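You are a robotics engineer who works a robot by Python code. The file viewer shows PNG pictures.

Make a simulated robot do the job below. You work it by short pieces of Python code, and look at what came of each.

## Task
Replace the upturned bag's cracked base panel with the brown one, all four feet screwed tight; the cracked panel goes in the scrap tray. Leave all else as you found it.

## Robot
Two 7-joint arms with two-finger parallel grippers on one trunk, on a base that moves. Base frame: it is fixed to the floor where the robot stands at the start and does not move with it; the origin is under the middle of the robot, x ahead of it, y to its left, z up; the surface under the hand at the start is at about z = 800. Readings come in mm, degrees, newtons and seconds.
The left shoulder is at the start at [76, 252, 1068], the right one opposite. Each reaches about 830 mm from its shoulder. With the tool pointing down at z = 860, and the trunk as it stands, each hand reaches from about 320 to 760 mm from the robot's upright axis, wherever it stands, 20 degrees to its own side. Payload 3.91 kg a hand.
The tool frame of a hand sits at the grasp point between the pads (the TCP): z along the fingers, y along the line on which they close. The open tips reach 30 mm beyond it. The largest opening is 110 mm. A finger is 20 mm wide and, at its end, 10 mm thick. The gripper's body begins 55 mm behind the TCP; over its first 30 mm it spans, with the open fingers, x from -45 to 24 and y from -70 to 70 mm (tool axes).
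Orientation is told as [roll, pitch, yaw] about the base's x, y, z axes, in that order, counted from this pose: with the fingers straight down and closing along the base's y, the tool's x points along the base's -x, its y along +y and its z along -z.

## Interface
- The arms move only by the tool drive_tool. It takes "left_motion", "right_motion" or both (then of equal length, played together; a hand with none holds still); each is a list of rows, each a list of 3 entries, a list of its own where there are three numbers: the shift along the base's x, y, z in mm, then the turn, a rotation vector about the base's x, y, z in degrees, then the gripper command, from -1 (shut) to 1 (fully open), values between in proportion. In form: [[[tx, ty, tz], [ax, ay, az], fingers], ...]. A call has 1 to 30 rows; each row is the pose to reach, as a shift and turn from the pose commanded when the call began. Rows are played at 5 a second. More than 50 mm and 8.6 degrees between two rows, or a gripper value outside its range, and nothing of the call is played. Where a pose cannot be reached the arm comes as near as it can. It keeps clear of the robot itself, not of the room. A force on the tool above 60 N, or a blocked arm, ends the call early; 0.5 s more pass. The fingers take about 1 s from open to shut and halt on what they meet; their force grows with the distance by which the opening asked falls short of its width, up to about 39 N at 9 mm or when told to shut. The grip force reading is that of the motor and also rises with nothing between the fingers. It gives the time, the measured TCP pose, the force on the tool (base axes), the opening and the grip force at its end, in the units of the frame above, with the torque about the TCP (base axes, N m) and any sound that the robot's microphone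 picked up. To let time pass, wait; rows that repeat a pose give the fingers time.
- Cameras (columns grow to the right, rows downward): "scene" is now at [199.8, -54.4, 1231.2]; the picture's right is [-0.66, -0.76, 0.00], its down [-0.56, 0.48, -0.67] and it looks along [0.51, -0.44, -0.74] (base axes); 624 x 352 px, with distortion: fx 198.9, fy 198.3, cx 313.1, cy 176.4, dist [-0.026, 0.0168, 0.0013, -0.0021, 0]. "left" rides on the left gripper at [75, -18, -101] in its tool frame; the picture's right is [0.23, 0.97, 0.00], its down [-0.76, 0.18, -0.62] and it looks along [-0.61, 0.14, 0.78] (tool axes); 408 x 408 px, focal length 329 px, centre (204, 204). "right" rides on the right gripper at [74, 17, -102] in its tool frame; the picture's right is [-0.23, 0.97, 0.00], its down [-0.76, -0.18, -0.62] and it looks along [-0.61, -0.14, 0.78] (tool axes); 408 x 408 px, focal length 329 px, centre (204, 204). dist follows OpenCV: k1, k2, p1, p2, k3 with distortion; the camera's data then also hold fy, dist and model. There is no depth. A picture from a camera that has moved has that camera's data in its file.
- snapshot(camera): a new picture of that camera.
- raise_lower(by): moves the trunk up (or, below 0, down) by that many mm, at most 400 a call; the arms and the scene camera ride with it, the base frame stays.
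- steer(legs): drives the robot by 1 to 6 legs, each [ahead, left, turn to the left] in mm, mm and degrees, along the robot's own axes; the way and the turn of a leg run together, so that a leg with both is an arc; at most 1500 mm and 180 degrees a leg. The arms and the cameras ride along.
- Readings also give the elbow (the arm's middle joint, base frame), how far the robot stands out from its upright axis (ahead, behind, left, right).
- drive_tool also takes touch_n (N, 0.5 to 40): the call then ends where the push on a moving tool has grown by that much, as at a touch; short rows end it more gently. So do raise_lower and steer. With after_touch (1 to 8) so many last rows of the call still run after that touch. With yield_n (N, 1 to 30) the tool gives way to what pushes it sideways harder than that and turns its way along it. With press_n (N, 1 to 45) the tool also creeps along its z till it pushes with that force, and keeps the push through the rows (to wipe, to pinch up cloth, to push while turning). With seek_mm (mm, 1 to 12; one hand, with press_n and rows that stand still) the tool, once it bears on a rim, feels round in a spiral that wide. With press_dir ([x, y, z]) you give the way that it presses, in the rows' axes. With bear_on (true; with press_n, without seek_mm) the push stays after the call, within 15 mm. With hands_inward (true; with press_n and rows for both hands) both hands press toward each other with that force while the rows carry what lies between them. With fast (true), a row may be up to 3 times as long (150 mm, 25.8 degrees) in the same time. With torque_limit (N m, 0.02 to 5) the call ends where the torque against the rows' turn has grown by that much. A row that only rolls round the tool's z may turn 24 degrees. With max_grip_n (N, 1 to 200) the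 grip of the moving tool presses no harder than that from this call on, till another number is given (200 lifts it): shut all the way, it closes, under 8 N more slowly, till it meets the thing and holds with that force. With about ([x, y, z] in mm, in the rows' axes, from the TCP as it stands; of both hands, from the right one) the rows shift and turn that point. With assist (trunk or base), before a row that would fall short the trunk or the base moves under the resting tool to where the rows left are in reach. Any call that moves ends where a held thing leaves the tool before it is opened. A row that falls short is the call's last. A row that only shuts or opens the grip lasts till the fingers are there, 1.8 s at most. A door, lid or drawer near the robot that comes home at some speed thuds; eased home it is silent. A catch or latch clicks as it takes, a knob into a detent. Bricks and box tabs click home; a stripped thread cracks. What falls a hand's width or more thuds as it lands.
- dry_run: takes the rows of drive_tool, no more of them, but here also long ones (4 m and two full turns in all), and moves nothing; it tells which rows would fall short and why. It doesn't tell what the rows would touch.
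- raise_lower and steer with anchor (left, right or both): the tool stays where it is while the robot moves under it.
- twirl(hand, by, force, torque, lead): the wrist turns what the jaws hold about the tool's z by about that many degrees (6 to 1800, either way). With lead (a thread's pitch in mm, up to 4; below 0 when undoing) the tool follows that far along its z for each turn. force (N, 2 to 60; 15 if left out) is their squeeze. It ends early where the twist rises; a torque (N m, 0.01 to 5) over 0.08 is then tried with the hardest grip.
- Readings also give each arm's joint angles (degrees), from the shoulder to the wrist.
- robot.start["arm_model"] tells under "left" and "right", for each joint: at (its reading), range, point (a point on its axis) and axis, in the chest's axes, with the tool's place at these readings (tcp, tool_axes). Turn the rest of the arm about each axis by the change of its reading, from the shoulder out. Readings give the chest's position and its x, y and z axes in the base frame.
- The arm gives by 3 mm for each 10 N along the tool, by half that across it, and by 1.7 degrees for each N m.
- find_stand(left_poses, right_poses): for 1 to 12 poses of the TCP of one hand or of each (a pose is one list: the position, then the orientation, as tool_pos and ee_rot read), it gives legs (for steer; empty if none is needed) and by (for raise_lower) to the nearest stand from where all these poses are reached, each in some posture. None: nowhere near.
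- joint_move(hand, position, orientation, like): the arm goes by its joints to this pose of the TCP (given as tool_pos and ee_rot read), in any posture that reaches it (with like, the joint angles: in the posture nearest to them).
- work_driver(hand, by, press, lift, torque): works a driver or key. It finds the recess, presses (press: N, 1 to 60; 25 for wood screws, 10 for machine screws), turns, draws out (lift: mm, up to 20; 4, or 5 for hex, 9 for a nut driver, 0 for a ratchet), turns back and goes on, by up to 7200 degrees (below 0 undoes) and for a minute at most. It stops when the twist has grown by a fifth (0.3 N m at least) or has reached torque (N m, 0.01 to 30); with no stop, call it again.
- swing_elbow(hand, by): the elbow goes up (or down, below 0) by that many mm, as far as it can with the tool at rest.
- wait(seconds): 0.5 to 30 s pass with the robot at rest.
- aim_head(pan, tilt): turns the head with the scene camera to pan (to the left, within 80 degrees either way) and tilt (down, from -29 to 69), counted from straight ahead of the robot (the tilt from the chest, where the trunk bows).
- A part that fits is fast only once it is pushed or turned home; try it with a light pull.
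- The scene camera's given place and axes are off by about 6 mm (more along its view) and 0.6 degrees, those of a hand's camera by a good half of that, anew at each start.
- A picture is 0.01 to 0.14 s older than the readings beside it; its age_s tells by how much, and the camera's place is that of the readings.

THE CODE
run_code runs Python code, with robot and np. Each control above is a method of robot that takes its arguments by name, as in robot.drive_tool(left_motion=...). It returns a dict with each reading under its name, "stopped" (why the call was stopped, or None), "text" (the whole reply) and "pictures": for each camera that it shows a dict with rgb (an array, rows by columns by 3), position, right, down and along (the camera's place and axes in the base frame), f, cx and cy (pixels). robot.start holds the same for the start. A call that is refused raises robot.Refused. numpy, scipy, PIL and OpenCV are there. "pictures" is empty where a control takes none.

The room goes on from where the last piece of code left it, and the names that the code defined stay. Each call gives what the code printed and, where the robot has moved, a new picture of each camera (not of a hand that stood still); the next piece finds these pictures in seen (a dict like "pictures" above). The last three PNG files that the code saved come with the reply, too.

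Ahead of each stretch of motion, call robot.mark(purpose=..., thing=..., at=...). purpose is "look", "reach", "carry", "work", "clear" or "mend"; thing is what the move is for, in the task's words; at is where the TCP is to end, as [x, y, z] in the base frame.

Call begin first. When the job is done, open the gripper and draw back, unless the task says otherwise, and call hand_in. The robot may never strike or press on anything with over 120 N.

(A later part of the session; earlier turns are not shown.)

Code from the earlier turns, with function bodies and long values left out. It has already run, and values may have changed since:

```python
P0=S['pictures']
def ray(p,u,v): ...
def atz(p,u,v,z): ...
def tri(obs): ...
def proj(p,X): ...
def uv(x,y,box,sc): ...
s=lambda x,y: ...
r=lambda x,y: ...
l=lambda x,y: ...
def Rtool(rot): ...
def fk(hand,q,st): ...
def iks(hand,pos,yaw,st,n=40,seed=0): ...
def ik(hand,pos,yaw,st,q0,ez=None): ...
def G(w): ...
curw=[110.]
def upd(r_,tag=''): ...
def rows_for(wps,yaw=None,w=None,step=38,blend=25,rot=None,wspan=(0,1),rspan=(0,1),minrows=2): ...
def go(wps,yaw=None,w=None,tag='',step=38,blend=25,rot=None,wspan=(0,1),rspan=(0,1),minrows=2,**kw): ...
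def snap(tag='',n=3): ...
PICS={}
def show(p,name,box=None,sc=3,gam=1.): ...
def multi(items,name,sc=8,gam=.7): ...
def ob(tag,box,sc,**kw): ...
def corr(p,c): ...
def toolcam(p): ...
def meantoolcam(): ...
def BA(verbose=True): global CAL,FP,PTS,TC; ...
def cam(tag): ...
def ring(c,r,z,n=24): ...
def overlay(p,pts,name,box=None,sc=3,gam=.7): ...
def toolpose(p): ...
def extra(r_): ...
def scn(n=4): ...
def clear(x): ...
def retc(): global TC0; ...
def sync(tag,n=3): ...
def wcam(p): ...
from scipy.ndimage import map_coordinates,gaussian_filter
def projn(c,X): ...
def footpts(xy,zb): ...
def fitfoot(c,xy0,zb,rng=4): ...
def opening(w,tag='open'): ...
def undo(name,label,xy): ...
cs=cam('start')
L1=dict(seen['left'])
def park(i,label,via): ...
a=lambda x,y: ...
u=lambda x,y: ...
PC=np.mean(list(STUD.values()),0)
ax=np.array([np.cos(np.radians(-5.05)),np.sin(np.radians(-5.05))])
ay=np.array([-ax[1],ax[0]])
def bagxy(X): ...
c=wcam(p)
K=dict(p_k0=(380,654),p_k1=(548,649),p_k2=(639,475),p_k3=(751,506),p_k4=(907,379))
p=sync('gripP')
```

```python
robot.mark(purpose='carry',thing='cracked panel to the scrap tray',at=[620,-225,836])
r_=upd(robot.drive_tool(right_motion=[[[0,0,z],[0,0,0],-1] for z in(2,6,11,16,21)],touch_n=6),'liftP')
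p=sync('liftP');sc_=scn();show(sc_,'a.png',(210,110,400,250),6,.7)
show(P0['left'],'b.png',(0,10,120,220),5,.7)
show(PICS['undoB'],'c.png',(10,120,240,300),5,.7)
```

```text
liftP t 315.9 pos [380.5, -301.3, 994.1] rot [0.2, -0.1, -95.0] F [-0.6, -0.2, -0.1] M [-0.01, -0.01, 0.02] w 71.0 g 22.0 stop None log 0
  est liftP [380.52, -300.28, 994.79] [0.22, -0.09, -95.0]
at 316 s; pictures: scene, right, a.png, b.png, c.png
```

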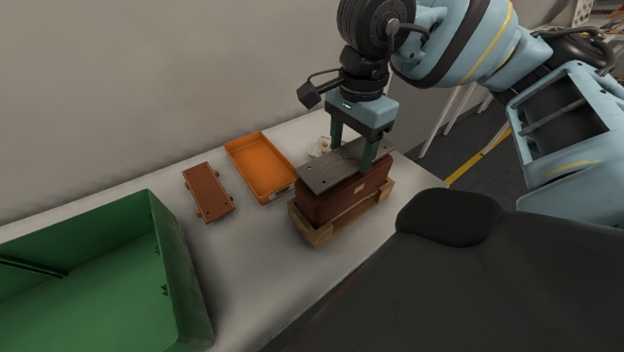

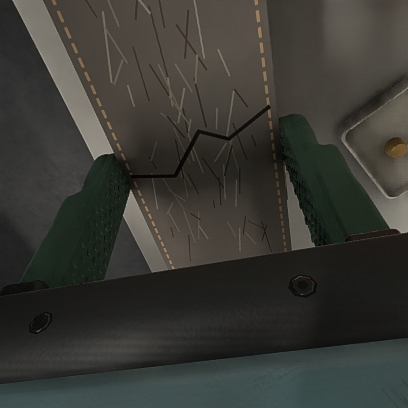

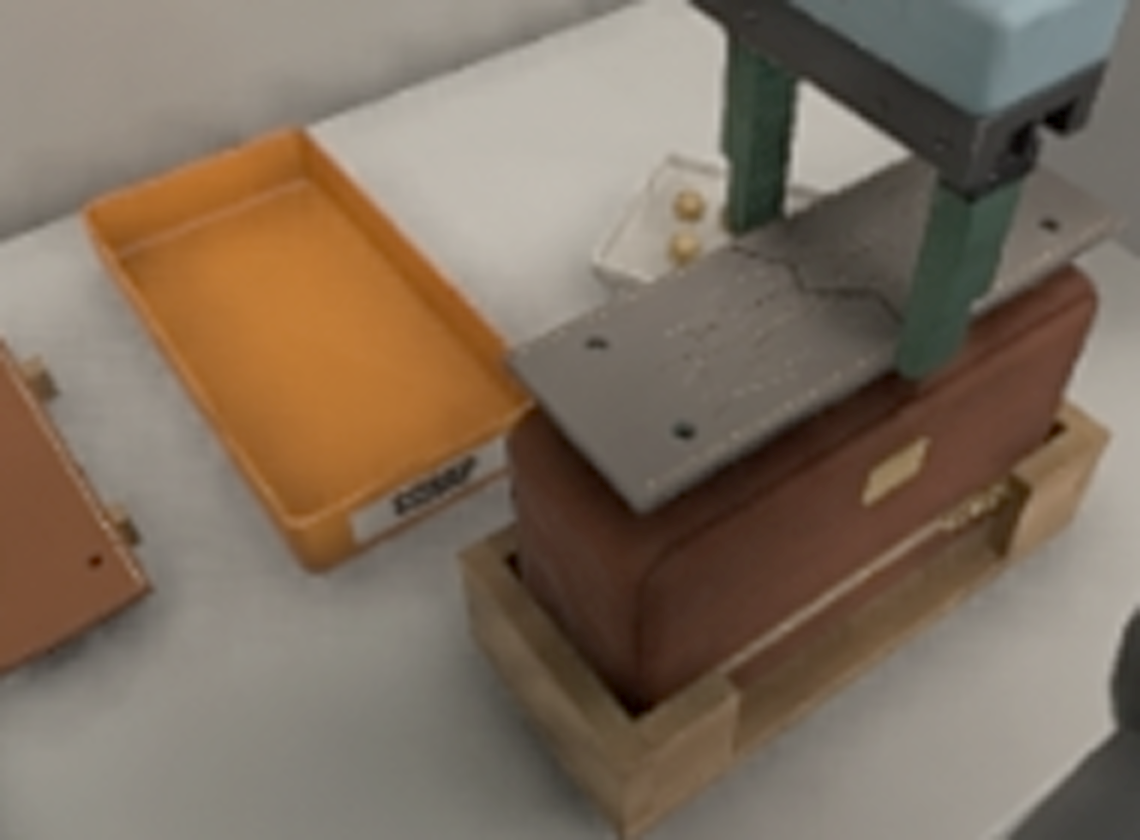

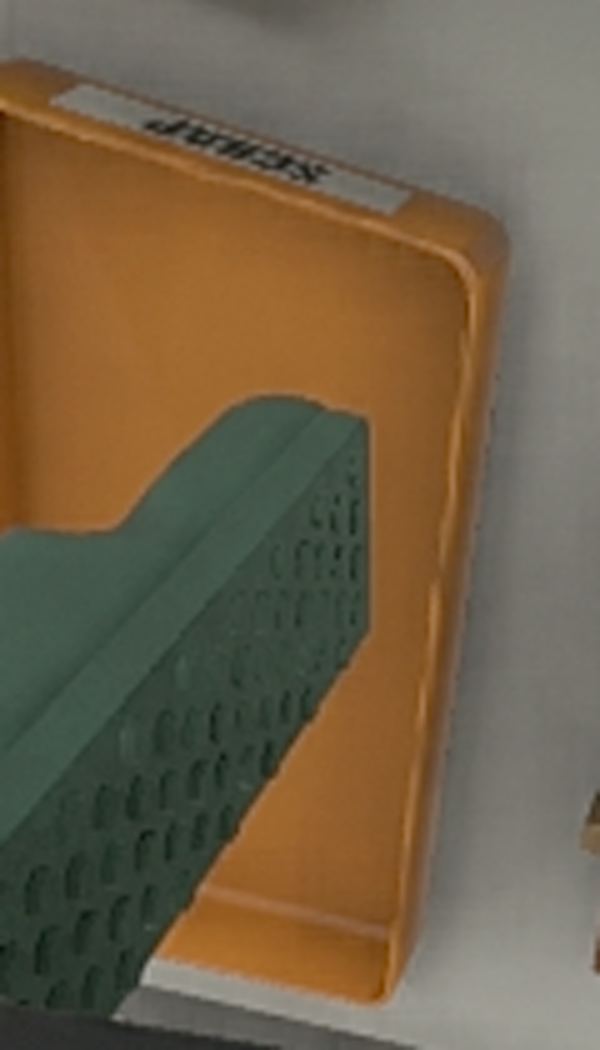

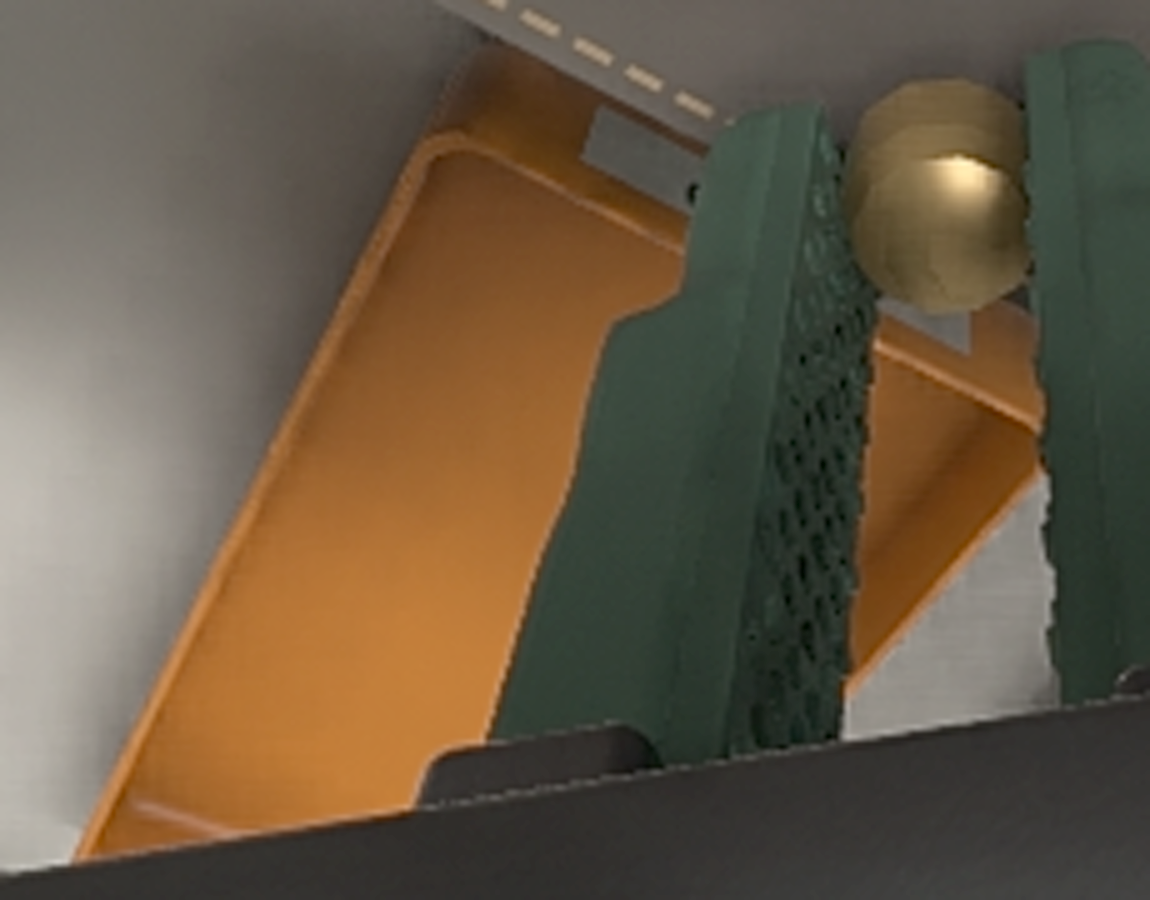

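```python
cb=wcam(PICS['undoB']);co=wcam(PICS['overB'])
ub=lambda x,y:(cb,)+uv(x,y,(10,120),5)
ob_=lambda x,y:(co,)+uv(x,y,(110,10),4)
l2=lambda x,y:(P0['left'],)+uv(x,y,(0,10),5)
s2=lambda x,y:(sc_,)+uv(x,y,(210,110),6)
print('near -y rim',tri([ub(438,143),ob_(275,678),(cs,)+uv(692,606,(120,0),4)]))
print('label',tri([ub(582,158),ob_(357,638),(cs,)+uv(750,577,(120,0),4)]),tri([ub(582,158),ob_(357,638),l2(50,102)]))
for z in(838,842):
    print(z,'left',[atz(*l2(x,y),z)[:2] for x,y in[(0,102),(430,245),(470,310),(388,960),(360,998),(160,958)]])
    print('undoB',[atz(*ub(x,y),z)[:2] for x,y in[(415,175),(88,850),(490,158),(1030,420),(1035,470),(852,685)]])
    print('scene',[atz(*s2(x,y),z)[:2] for x,y in[(290,528),(82,208),(299,126)]])
    print('start',[atz(cs,*uv(x,y,(120,0),4),z)[:2] for x,y in[(685,640),(678,1000)]])
print('floor far',atz(*ub(135,803),803),atz(*l2(385,932),803),atz(*l2(210,893),803),atz(*s2(303,183),803))
```

```text
near -y rim (array([ 501.9 , -270.42,  838.25]), [1.2221270310167491, 0.6779558097846434, 0.5557650968969582])
label (array([ 497.43, -248.79,  833.67]), [0.06319655411852433, 0.16474440779814248, 0.18478816299965153]) (array([ 489.59, -247.21,  843.33]), [2.4861742953765, 1.761276018000769, 3.7892195511323714])
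838 left [array([ 490.44, -258.67]), array([ 500.21, -159.86]), array([ 513.88, -149.88]), array([ 733.78, -171.8 ]), array([ 752.75, -181.17]), array([ 750.02, -245.57])]
undoB [array([ 510.9 , -273.05]), array([ 727.9 , -291.23]), array([ 501.89, -262.71]), array([ 509.98, -153.69]), array([ 520.54, -146.74]), array([ 592.95, -152.6 ])]
scene [array([ 506.23, -142.04]), array([ 761.08, -166.17]), array([ 750.84, -290.76])]
start [array([ 514.96, -273.36]), array([ 701.59, -288.87])]
842 left [array([ 489.2 , -256.67]), array([ 498.88, -158.78]), array([ 512.42, -148.89]), array([ 730.28, -170.6 ]), array([ 749.07, -179.89]), array([ 746.36, -243.69])]
undoB [array([ 508.17, -272.8 ]), array([ 721.66, -290.69]), array([ 499.31, -262.62]), array([ 507.27, -155.37]), array([ 517.66, -148.53]), array([ 588.9, -154.3])]
scene [array([ 503.12, -141.14]), array([ 755.37, -165.04]), array([ 745.24, -288.36])]
start [array([ 512.35, -274.  ]), array([ 697.15, -289.35])]
floor far [ 756.08 -288.32  803.  ] [ 751.68 -183.23  803.  ] [ 747.92 -242.45  803.  ] [ 747.86 -283.77  803.  ]
at 316 s; pictures: none, as the robot has not moved
```

```python
robot.mark(purpose='carry',thing='cracked panel to the scrap tray',at=[626,-219.5,835])
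wp=[[381,-300,1015],[612,-222,1010],[626,-219.5,920],[626,-219.5,882]]
rows=rows_for(wp,yaw=-4.8,blend=50,step=40,rspan=(0.02,.8))
dr=robot.dry_run(right_motion=rows)['text'];print(dr,len(rows))
if 'every row' in dr:
    r_=upd(robot.drive_tool(right_motion=rows),'overT');print(r_['right_joint angles'],r_['right_elbow'])
    p=sync('overT');show(p,'a.png',(0,0,408,300),3,.8);show(scn(),'b.png',(170,80,330,230),6,.7)
```

```text
every row is in reach 22
overT t 320.5 pos [625.3, -219.7, 881.7] rot [0.2, 0.0, -4.9] F [0.3, 0.7, -0.6] M [-0.01, 0.01, -0.04] w 71.0 g 22.1 stop None log 0
[121.1, 31.6, -88.1, 73.0, -90.9, 91.1, -133.8] [373.3, -400.4, 1063.5]
  est overT [625.23, -219.78, 881.96] [0.16, 0.04, -4.86]
at 321 s; pictures: scene, right, a.png, b.png
```

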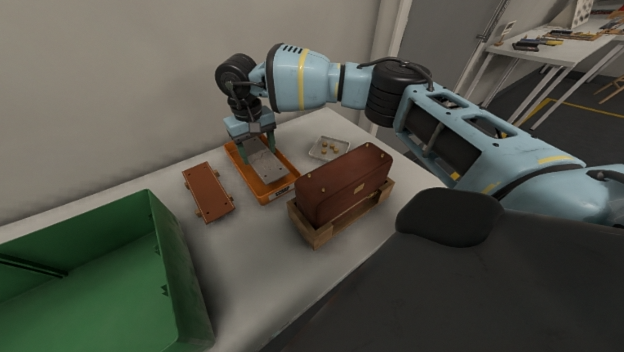

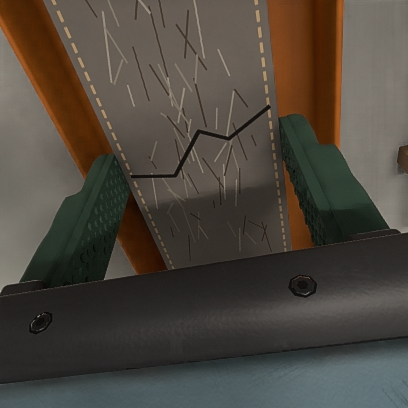

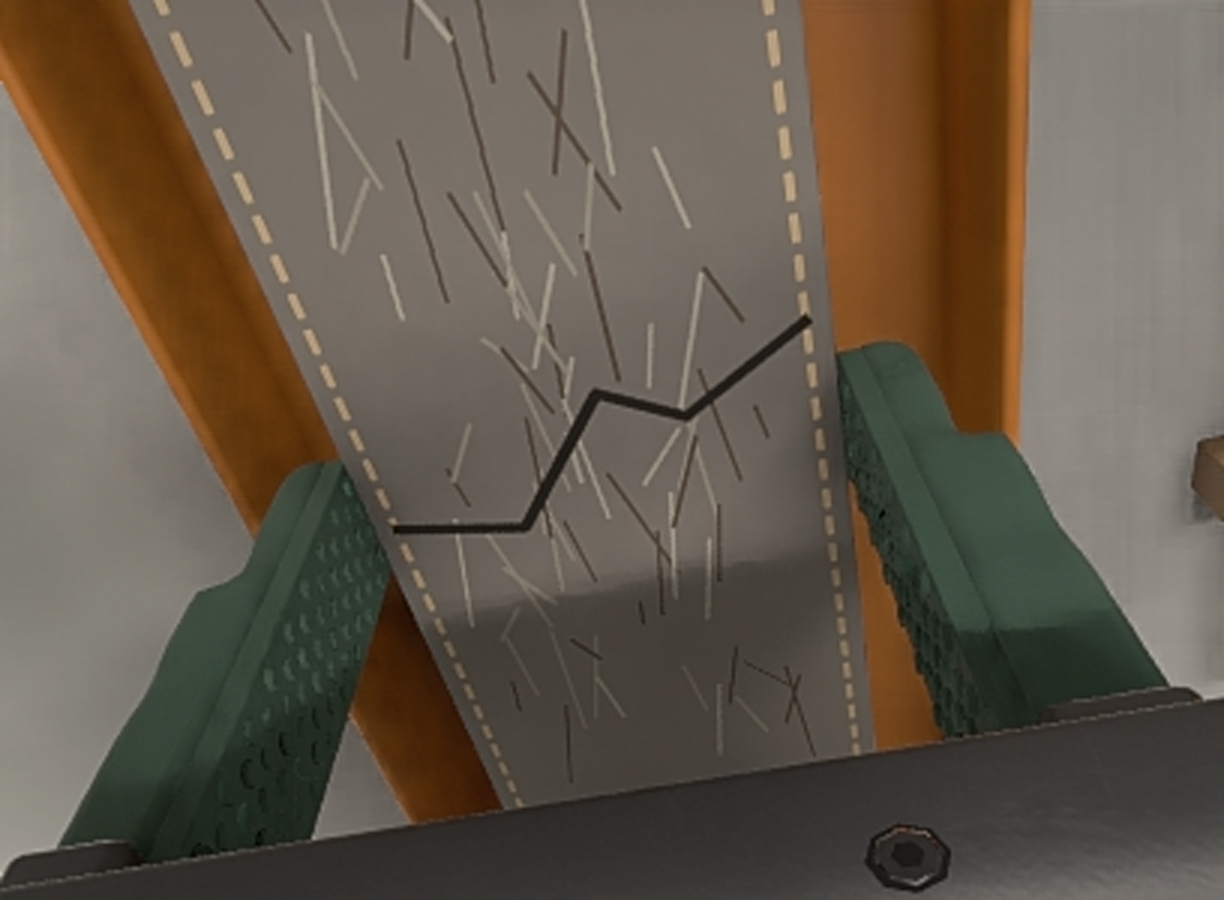

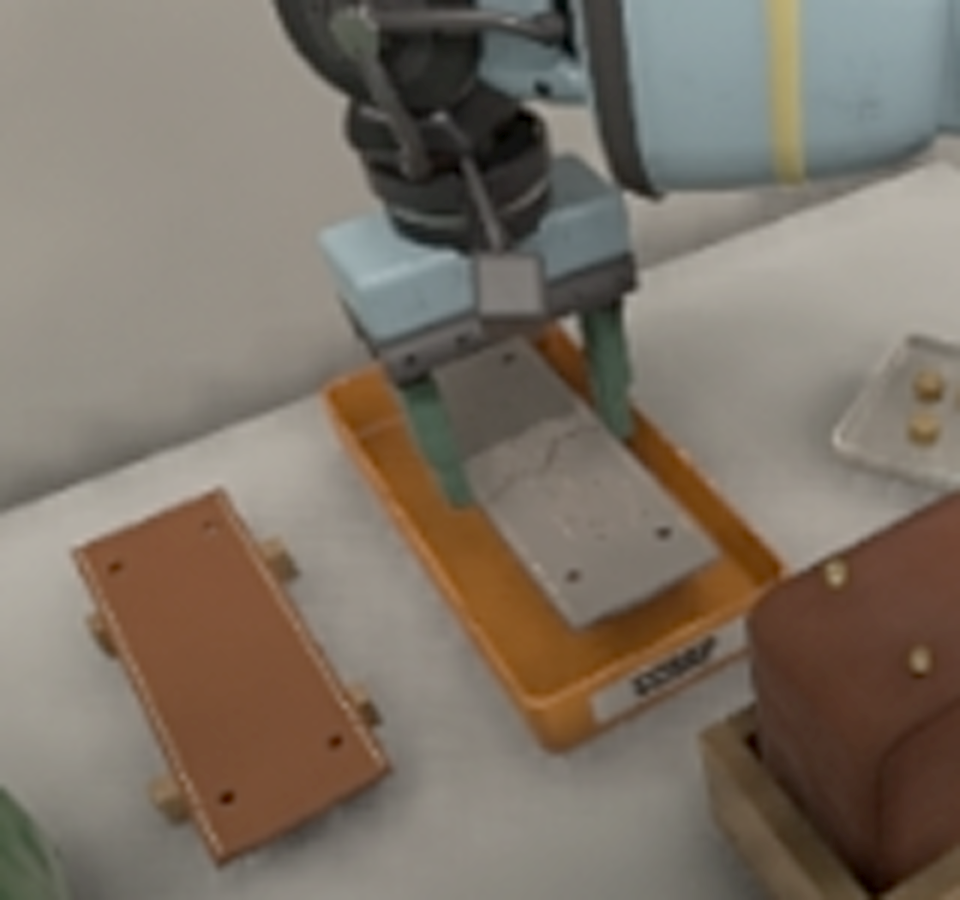

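```python
print([atz(TC,*uv(x,y,(0,0),3),882-839) for x,y in[(0,80),(410,820),(1031,0),(1020,440)]])
r_=upd(robot.swing_elbow(hand='right',by=55),'elbow');print(r_['right_joint angles'],r_['right_elbow'])
sync('overT2')
r_=go([[626.5,-219.8,842]],yaw=-4.8,tag='inT',minrows=5);print(r_['right_elbow'])
if abs(r_['right_wrist_force'][2])<2.5:
    r_=upd(robot.drive_tool(right_motion=[[[0,0,-z],[0,0,0],-1] for z in(2.5,5,6.5,8,9,10,11,12,13,14)],touch_n=2.5),'setT')
p=sync('setT')
```

```text
[array([ 65.66, -64.18,  43.  ]), array([-86.14, -64.49,  43.  ]), array([44.36, 65.92, 43.  ]), array([-18.67,  65.98,  43.  ])]
elbow t 321.6 pos [624.5, -218.5, 881.4] rot [0.1, 0.1, -4.8] F [0.3, -0.3, 0.0] M [0.04, 0.02, 0.04] w 71.0 g 21.8 stop None log 0
[133.6, 29.8, -109.8, 73.0, -75.9, 79.8, -135.1] [375.2, -394.1, 1118.7]
  est overT2 [625.38, -219.12, 881.56] [0.09, 0.09, -4.77]
inT t 323.0 pos [626.7, -221.2, 842.7] rot [0.1, 0.0, -4.9] F [-0.2, 0.5, -1.6] M [0.0, 0.05, -0.05] w 71.0 g 21.8 stop None log 0
[380.3, -389.9, 1102.7]
setT t 324.6 pos [627.7, -220.9, 836.6] rot [0.1, -0.1, -4.9] F [0.3, -0.7, -0.6] M [0.01, -0.11, 0.02] w 71.0 g 21.9 stop stopped in row 6 (right hand): the force on the tool changed by as much as was asked; the commanded pose now lies on the row's line, as far along as the tool got log 0
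  est setT [626.97, -221.08, 835.6] [0.14, -0.05, -4.82]
at 325 s; pictures: scene, right
```

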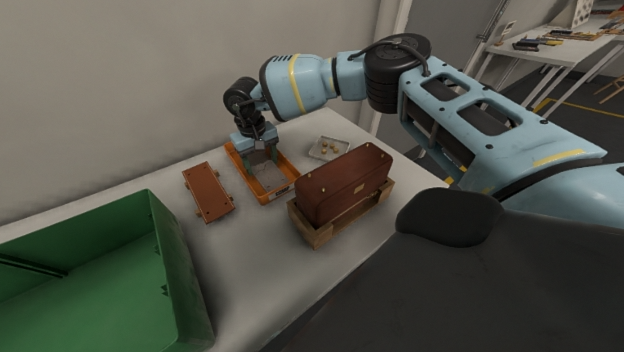

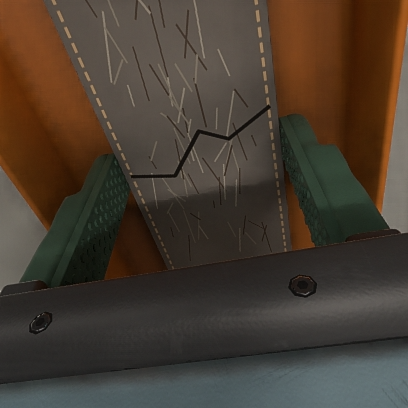

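```python
coA=wcam(PICS['overA'])
l1=lambda x,y:(L1,)+uv(x,y,(0,40),7)
oa=lambda x,y:(coA,)+uv(x,y,(330,180),10)
print('h2',tri([l(581,430),l1(229,246),oa(380,373)]),tri([l(581,430),l1(229,246)]))
print('h1',tri([l(703,464),l1(470,311)]),'h4',tri([l(616,802),l1(447,973)]))
print('crate',tri([(P0['left'],212,193),(L1,96,162),(P0['scene'],148,189)]))
zc=tri([(P0['left'],212,193),(L1,96,162)])[0][2];print(zc,atz(P0['left'],291,0,zc),atz(P0['left'],212,188,zc))
for z in(826,829):
    H=np.array([atz(*l(x,y),z) for x,y in[(703,464),(581,430),(513,778),(616,802)]]);print(H,H.mean(0),np.linalg.norm(H[0]-H[3]),np.linalg.norm(H[1]-H[2]),np.degrees(np.arctan2(*(H[2]+H[3]-H[0]-H[1])[1::-1])))
    print('battens',[atz(*l(x,y),z-5)[:2] for x,y in[(523,472),(739,539),(478,712),(670,762)]])
```

```text
h2 (array([550.73, -81.34, 829.73]), [1.357880069486394, 2.5316153533159524, 3.0970030555436883]) (array([552.94, -82.69, 821.06]), [0.26233834359704417, 0.26233834359699104])
h1 (array([555.48, -38.68, 820.9 ]), [0.511691139246462, 0.5116911392466033]) h4 (array([717.3 , -48.7 , 818.34]), [0.3565136071779153, 0.35651360717813085])
crate (array([601.14,  27.92, 924.92]), [3.6019562030055274, 1.172231321967695, 3.623129880882822])
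919.7296082893976 [379.44  43.45 919.73] [599.34  24.12 919.73]
[[553.77 -38.75 826.  ]
 [551.06 -82.27 826.  ]
 [708.67 -92.42 826.  ]
 [711.62 -48.62 826.  ]] [631.28 -65.52 826.  ] 158.15264128192115 157.9384365282035 -3.630182646891747
battens [array([ 573.59, -101.2 ]), array([581.95, -20.59]), array([ 681.99, -109.78]), array([689.29, -29.41])]
[[552.44 -38.78 829.  ]
 [549.75 -82.   829.  ]
 [706.29 -92.08 829.  ]
 [709.21 -48.58 829.  ]] [629.42 -65.36 829.  ] 157.08066224024532 156.8679093940313 -3.6301826468917415
battens [array([ 572.14, -100.8 ]), array([580.44, -20.74]), array([ 679.81, -109.33]), array([687.06, -29.5 ])]
at 325 s; pictures: none, as the robot has not moved
```

```python
robot.mark(purpose='clear',thing='cracked panel, in the scrap tray',at=[627,-221,890])
opening(80)
robot.mark(purpose='reach',thing='brown base panel',at=[601,-63.6,851])
rows=rows_for([[627,-221,905],[601,-64,905],[601,-64,876]],yaw=-3.6,w=86,wspan=(.3,.8),blend=30,step=40)
dr=robot.dry_run(right_motion=rows)['text'];print(dr,len(rows))
if 'every row' in dr:
    r_=upd(robot.drive_tool(right_motion=rows),'overN');curw[0]=86;print(r_['right_joint angles'],r_['right_elbow'])
    p=sync('overN');show(p,'a.png',(40,0,360,290),4,.8);show(scn(),'b.png',(130,90,330,250),5,.7)
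```

```text
open t 325.1 pos [627.9, -220.7, 836.6] rot [-0.4, 0.2, -4.8] F [0.3, 0.0, 0.1] M [-0.02, 0.01, -0.01] w 80.2 g 0.1 stop None log 0
every row is in reach 9
overN t 327.3 pos [599.8, -64.5, 874.8] rot [0.3, 0.1, -3.5] F [0.7, -0.2, 0.0] M [0.02, -0.02, 0.01] w 86.3 g 0.1 stop None log 0
[132.4, 12.6, -108.5, 70.9, -74.5, 78.2, -121.5] [401.1, -298.8, 1116.0]
  est overN [599.17, -65.18, 874.71] [0.27, 0.12, -3.46]
at 327 s; pictures: scene, right, a.png, b.png
```

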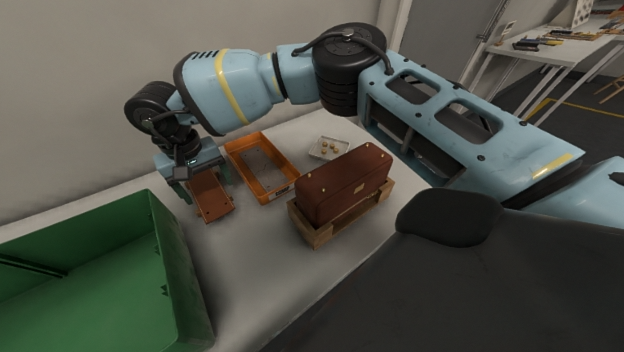

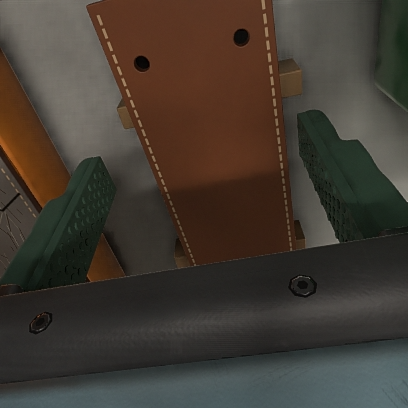

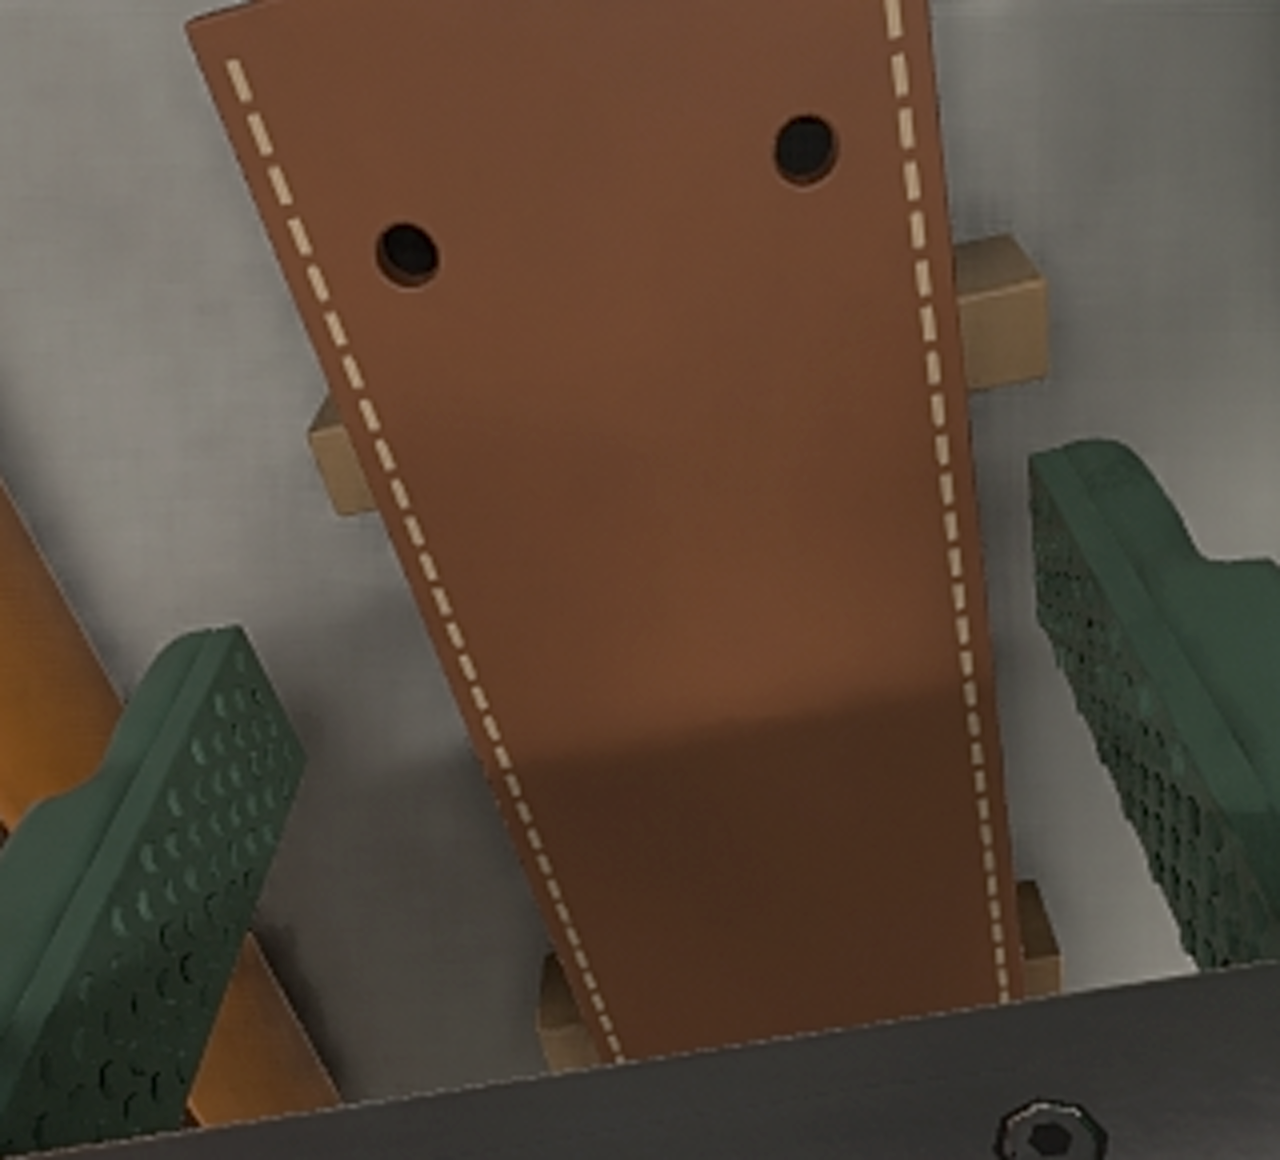

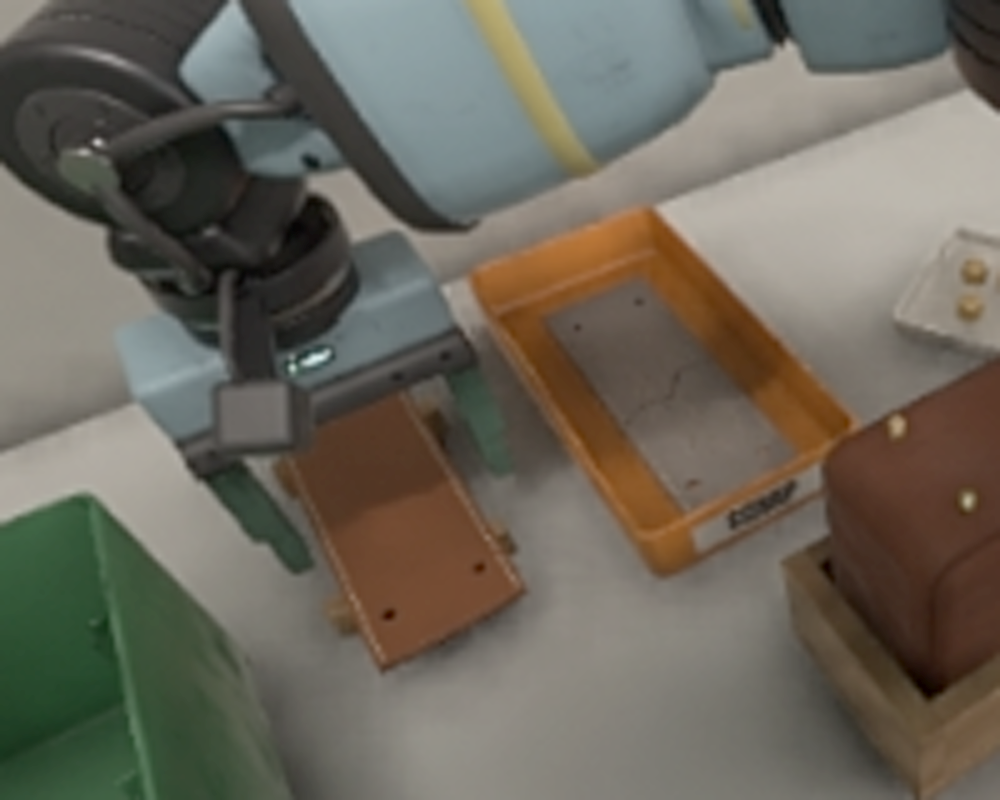

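```python
def ridge(p,a,b,hw=3.):
    im=p['rgb'].astype(float)[...,1];a=np.array(a);b=np.array(b);out=[]
    for v in range(int(a[1]),int(b[1])):
        u0=a[0]+(b[0]-a[0])*(v-a[1])/(b[1]-a[1]);us=u0+np.linspace(-hw,hw,25)
        g=map_coordinates(im,[np.full(25,v),us],order=1);g=np.clip(g-max(g[0],g[-1]),0,None)
        if g.max()>12: out.append((v,(g*us).sum()/g.sum(),g.max()))
    o=np.array(out);k=np.polyfit(o[:,0],o[:,1],1,w=o[:,2]);res=o[:,1]-np.polyval(k,o[:,0]);m=abs(res)<.6;k=np.polyfit(o[m,0],o[m,1],1,w=o[m,2])
    return [(np.polyval(k,v),v) for v in(a[1],b[1])]
B4=(40,0)
def stitch(p,c,z,Ls):
    o=[[atz(c,u_,v_,z) for u_,v_ in ridge(p,uv(*a,B4,4),uv(*b,B4,4))] for a,b in Ls];o=np.array(o)[...,:2]
    d=(o[0,1]-o[0,0])/np.linalg.norm(o[0,1]-o[0,0])+(o[1,1]-o[1,0])/np.linalg.norm(o[1,1]-o[1,0]);d/=np.linalg.norm(d);n=np.array([-d[1],d[0]])
    return np.degrees(np.arctan2(d[1],d[0])),(o[1]-o[0])@n,o
LO=[((81,65),(528,1060)),((868,65),(980,985))];LN=[((238,80),(615,1045)),((898,76),(1003,985))]
print(stitch(PICS['gripP'],TC,26.2,LO))
print(stitch(PICS['gripP'],wcam(PICS['gripP']),947.2,LO)[:2])
c=wcam(PICS['overN'])
for z in(822,824,826):
    h=[atz(c,*uv(x,y,B4,4),z) for x,y in[(408,255),(806,150)]]
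    print(z,stitch(PICS['overN'],c,z,LN)[:2],h,np.linalg.norm(h[0]-h[1]),atz(c,*uv(1047,377,B4,4),z-5),atz(c,*uv(340,517,B4,4),z-5))
```

```text
(np.float64(179.89514294586013), array([-64.96, -64.82]), array([[[ 64.67, -32.62],
        [-65.07, -32.31]],

       [[ 49.47,  32.37],
        [-64.31,  32.51]]]))
(np.float64(-94.92554854590867), array([64.81, 64.89]))
822 (np.float64(-2.993771990812893), array([66.13, 66.23])) [array([560.31, -79.97, 822.  ]), array([562.6 , -35.33, 822.  ])] 44.70081821454775 [596.69 -12.58 817.  ] [ 588.84 -102.63  817.  ]
824 (np.float64(-2.9937719908128937), array([65.27, 65.36])) [array([559.88, -79.48, 824.  ]), array([562.14, -35.42, 824.  ])] 44.11787414126751 [595.82 -12.95 819.  ] [ 588.07 -101.86  819.  ]
826 (np.float64(-2.9937719908128897), array([64.4, 64.5])) [array([559.46, -78.98, 826.  ]), array([561.69, -35.5 , 826.  ])] 43.534930067987254 [594.95 -13.32 821.  ] [ 587.29 -101.09  821.  ]
at 327 s; pictures: none, as the robot has not moved
```

```python
robot.mark(purpose='reach',thing='brown base panel',at=[608.2,-59.8,849.3])
r_=go([[608.2,-59.8,862],[608.2,-59.8,849.3]],yaw=-3.0,w=82,tag='atN',minrows=5)
p=sync('atN');c=wcam(p)
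print([atz(TC,*proj(c,h),p['Te'][2]-825) for h in([559.7,-79.2,825],[561.9,-35.5,825])])
if np.linalg.norm(r_['right_wrist_force'])<2.5 and abs(p['Te'][2]-849.3)<1.6:
    curw[0]=0
    r_=upd(robot.drive_tool(right_motion=[[[0,0,0],[0,0,0],-1]],max_grip_n=35),'gripN')
    p=sync('gripN')
show(p,'a.png',(40,0,360,290),4,.8)
```

```text
atN t 328.6 pos [608.4, -58.6, 849.6] rot [0.1, -0.1, -3.1] F [-0.2, -0.4, -0.3] M [0.01, 0.01, -0.01] w 83.0 g 0.1 stop None log 0
  est atN [608.42, -58.97, 849.09] [-0.0, -0.16, -3.03]
[array([ 47.63, -22.82,  24.09]), array([47.74, 20.98, 24.09])]
gripN t 329.4 pos [608.4, -58.6, 849.6] rot [0.1, -0.1, -3.1] F [0.5, 0.2, 0.6] M [-0.03, -0.02, -0.02] w 71.1 g 32.7 stop None log 0
  est gripN [608.44, -58.99, 849.06] [-0.01, -0.18, -3.03]
at 329 s; pictures: scene, right, a.png
```

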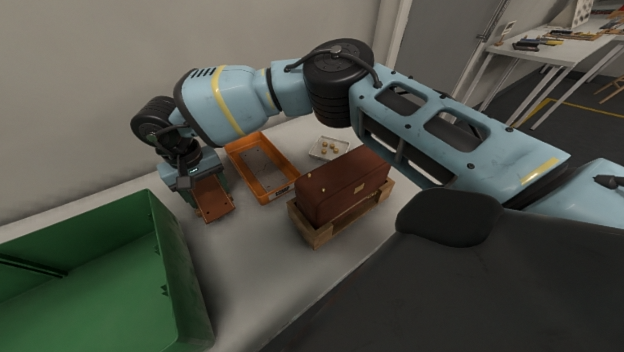

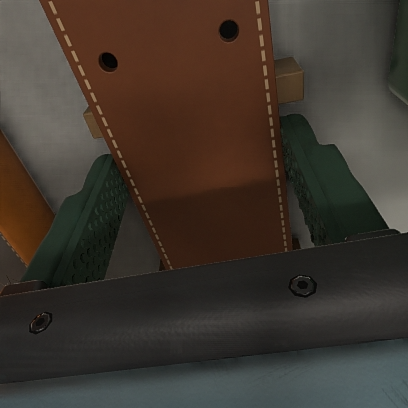

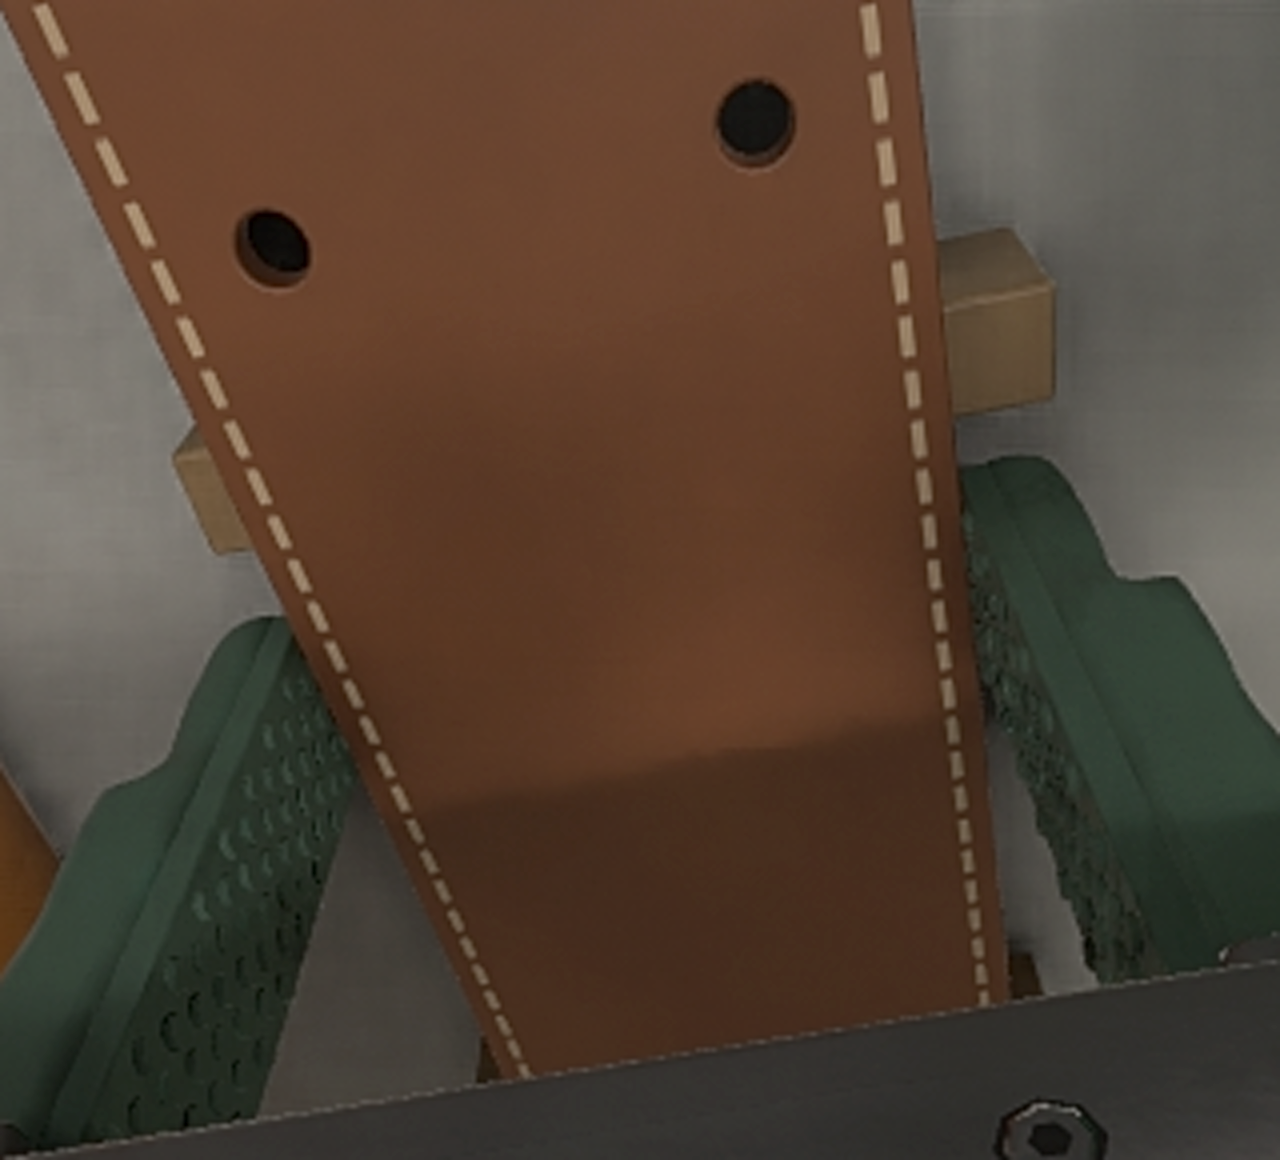

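```python
LG=[((81,98),(520,1062)),((877,98),(983,985))]
for z in(24.1,25):
    print(z,stitch(PICS['gripN'],TC,z,LG)[:2],[atz(TC,*uv(x,y,B4,4),z) for x,y in[(273,249),(755,124)]])
tgt=np.array([379.2,-300.6])+32.3*ay
robot.mark(purpose='carry',thing='brown panel onto the studs of the bag',at=[*map(float,tgt),971.5])
rows=rows_for([[608,-60,930],[590,-85,1020],[*tgt,1022],[*tgt,989]],yaw=-95,blend=50,step=40,rspan=(.2,.9))
dr=robot.dry_run(right_motion=rows)['text'];print(dr,len(rows))
if 'every row' in dr:
    r_=upd(robot.drive_tool(right_motion=rows),'overBag');print(r_['right_joint angles'],r_['right_elbow'])
    p=sync('overBag');show(p,'a.png',(40,0,360,290),4,.7);show(scn(),'b.png',(270,100,420,250),7,.7)
    multi([(p,(88,42,128,82)),(p,(209,11,249,51))],'c.png',15,.5)
```

```text
24.1 (np.float64(179.87563448691913), array([-65.33, -65.14])) [array([ 47.61, -22.14,  24.1 ]), array([47.71, 21.95, 24.1 ])]
25 (np.float64(179.87563448691913), array([-65.8 , -65.61])) [array([ 47.42, -22.44,  25.  ]), array([47.53, 21.97, 25.  ])]
every row is in reach 25
overBag t 334.7 pos [382.2, -266.6, 987.6] rot [0.0, -0.2, -95.0] F [-0.1, 0.1, -0.4] M [-0.01, 0.03, -0.01] w 71.1 g 33.4 stop None log 0
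[150.4, 63.1, -100.2, 129.9, -70.3, 93.9, -18.8] [234.9, -536.8, 1148.6]
  est overBag [381.82, -265.95, 988.2] [0.01, -0.15, -95.0]
at 335 s; pictures: scene, right, a.png, b.png, c.png
```

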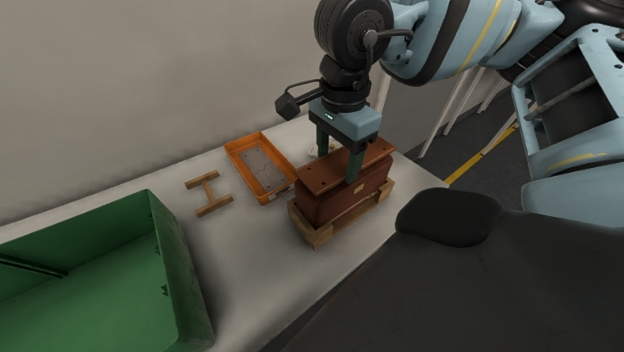

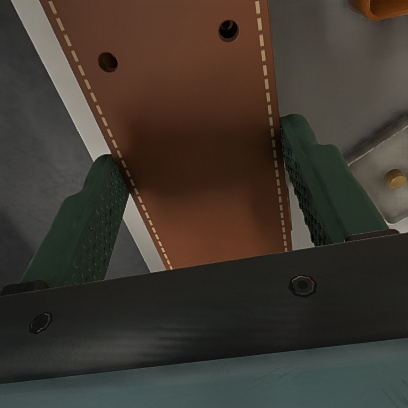

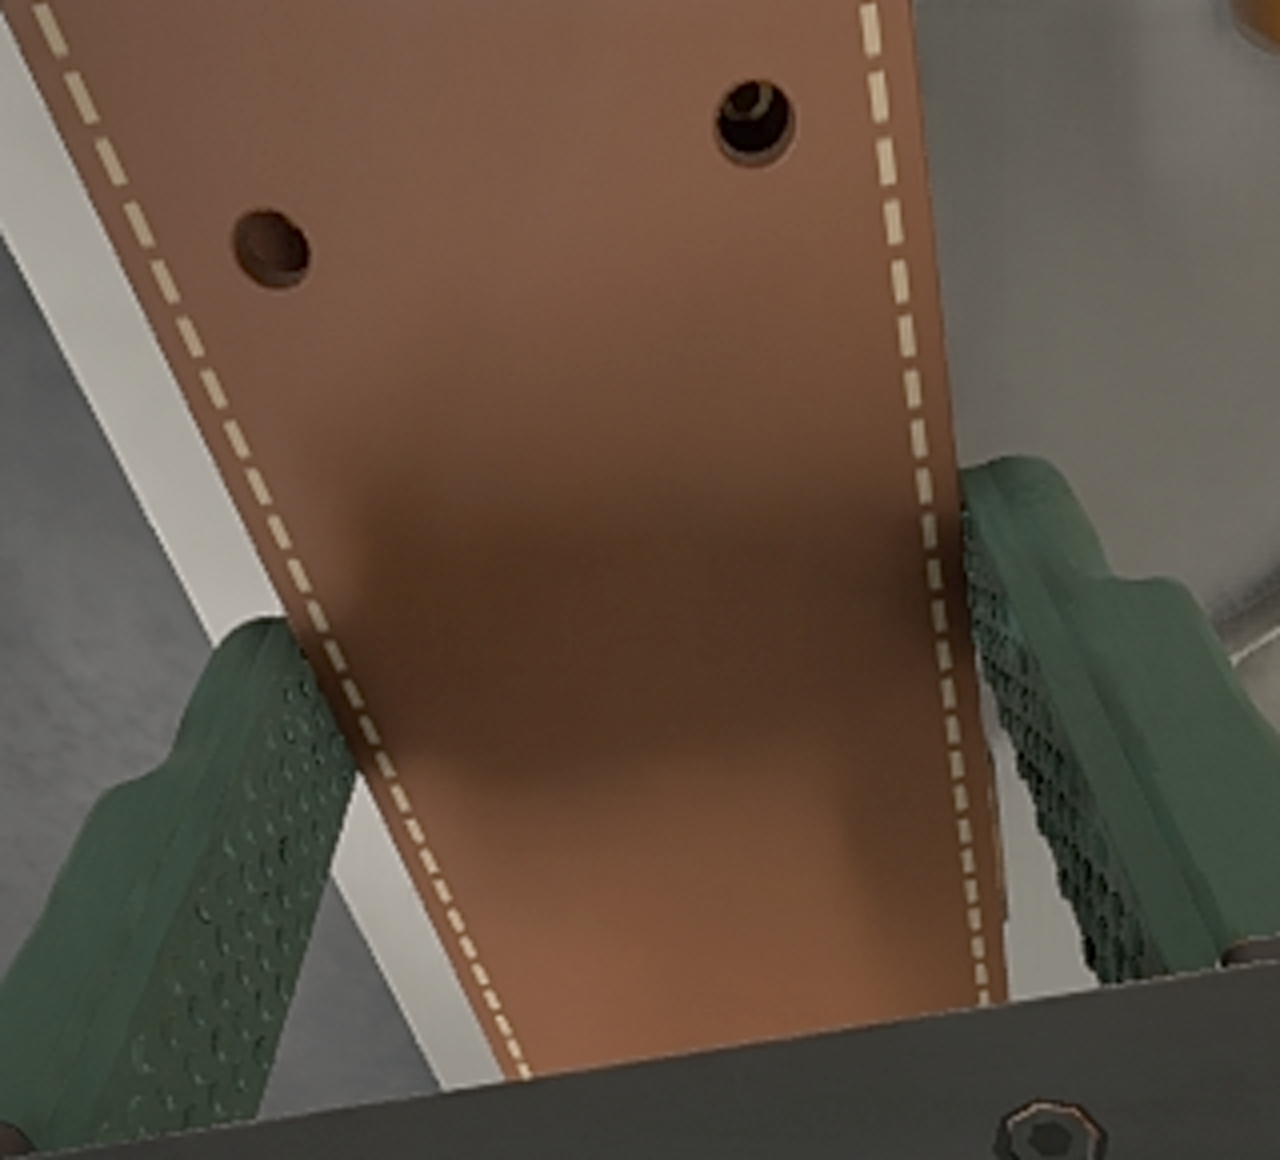

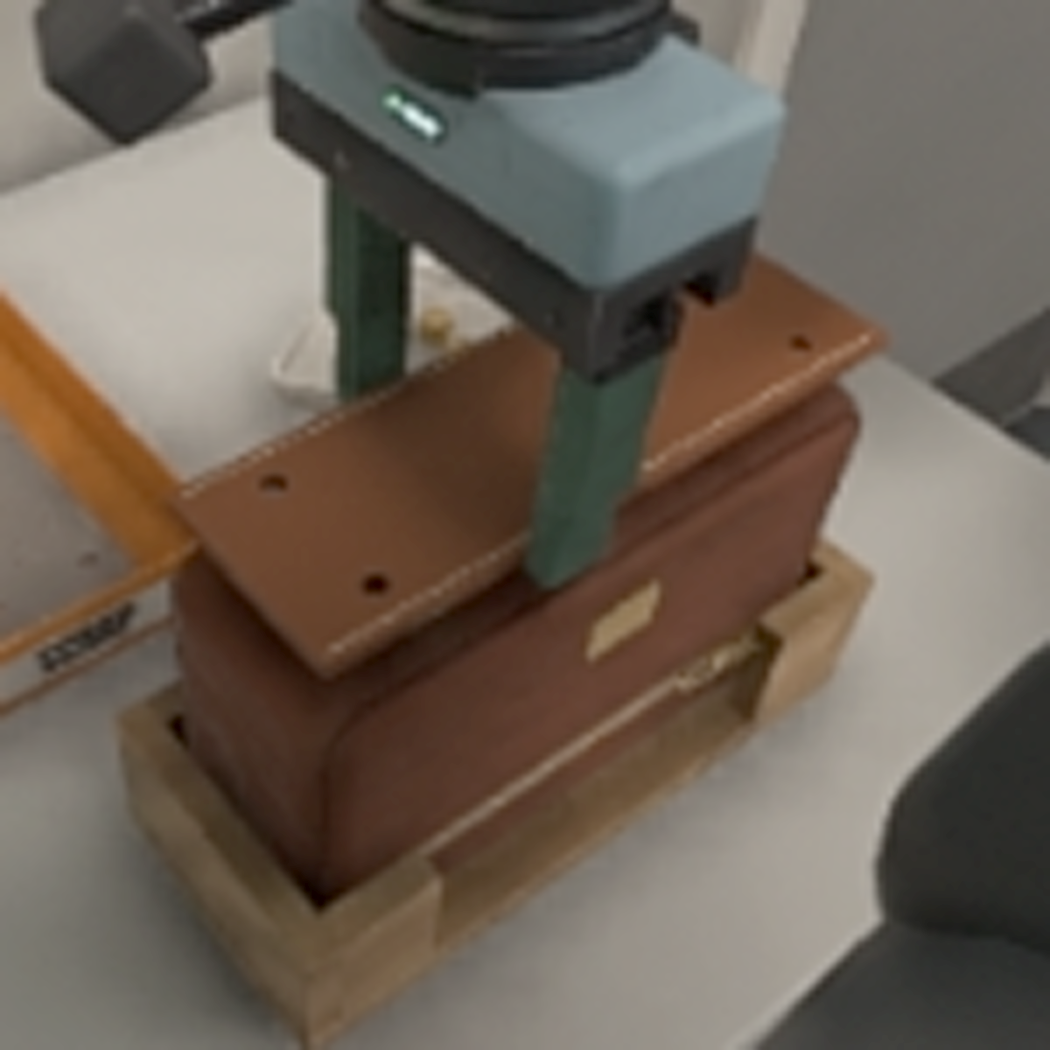

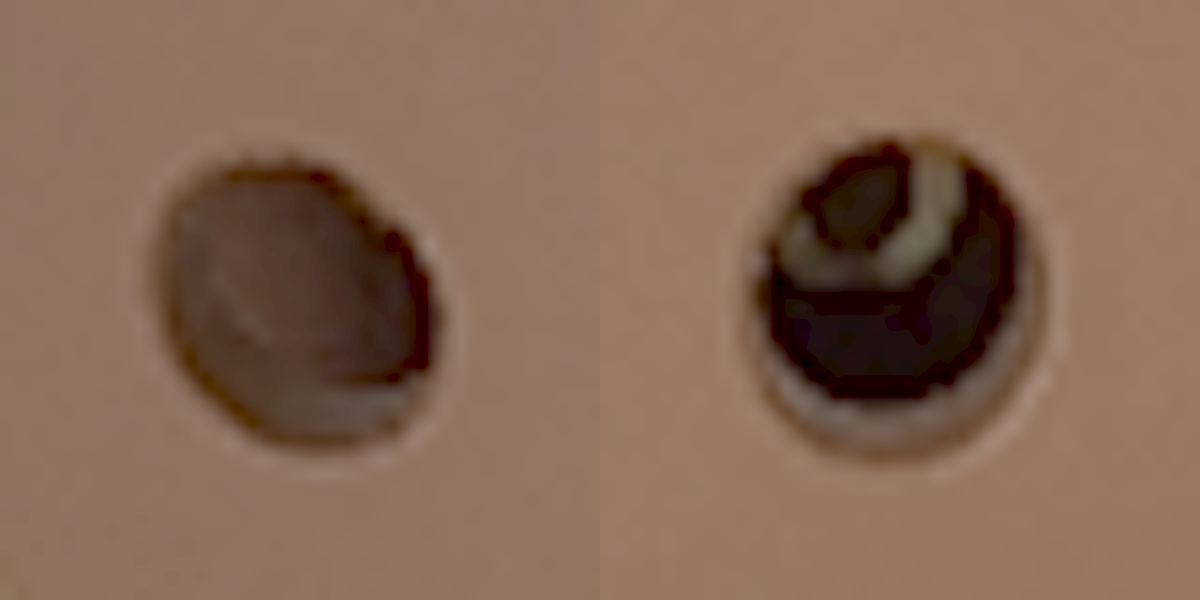

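```python
hB=atz(TC,*uv(295,299,(209,11),15),23.6);print(hB,[atz(TC,*uv(260,195,(209,11),15),z) for z in(32,34,36)])
c=wcam(p);print(atz(c,*uv(260,195,(209,11),15),954))
print(stitch(p,TC,23.6,LG))
multi([(PICS['overB'],(167,22,207,62)),(PICS['undoB'],(238,41,278,81)),(PICS['overP'],(246,232,286,272))],'a.png',11,.6)
```

```text
[47.87 21.89 23.6 ] [array([48.57, 21.65, 32.  ]), array([48.2 , 21.68, 34.  ]), array([47.83, 21.72, 36.  ])]
[ 407.62 -219.93  954.  ]
(np.float64(179.86670647529843), array([-65.08, -64.9 ]), array([[[ 62.61, -32.72],
        [-62.41, -32.34]],

       [[ 47.39,  32.39],
        [-61.57,  32.56]]]))
at 335 s; pictures: a.png
```

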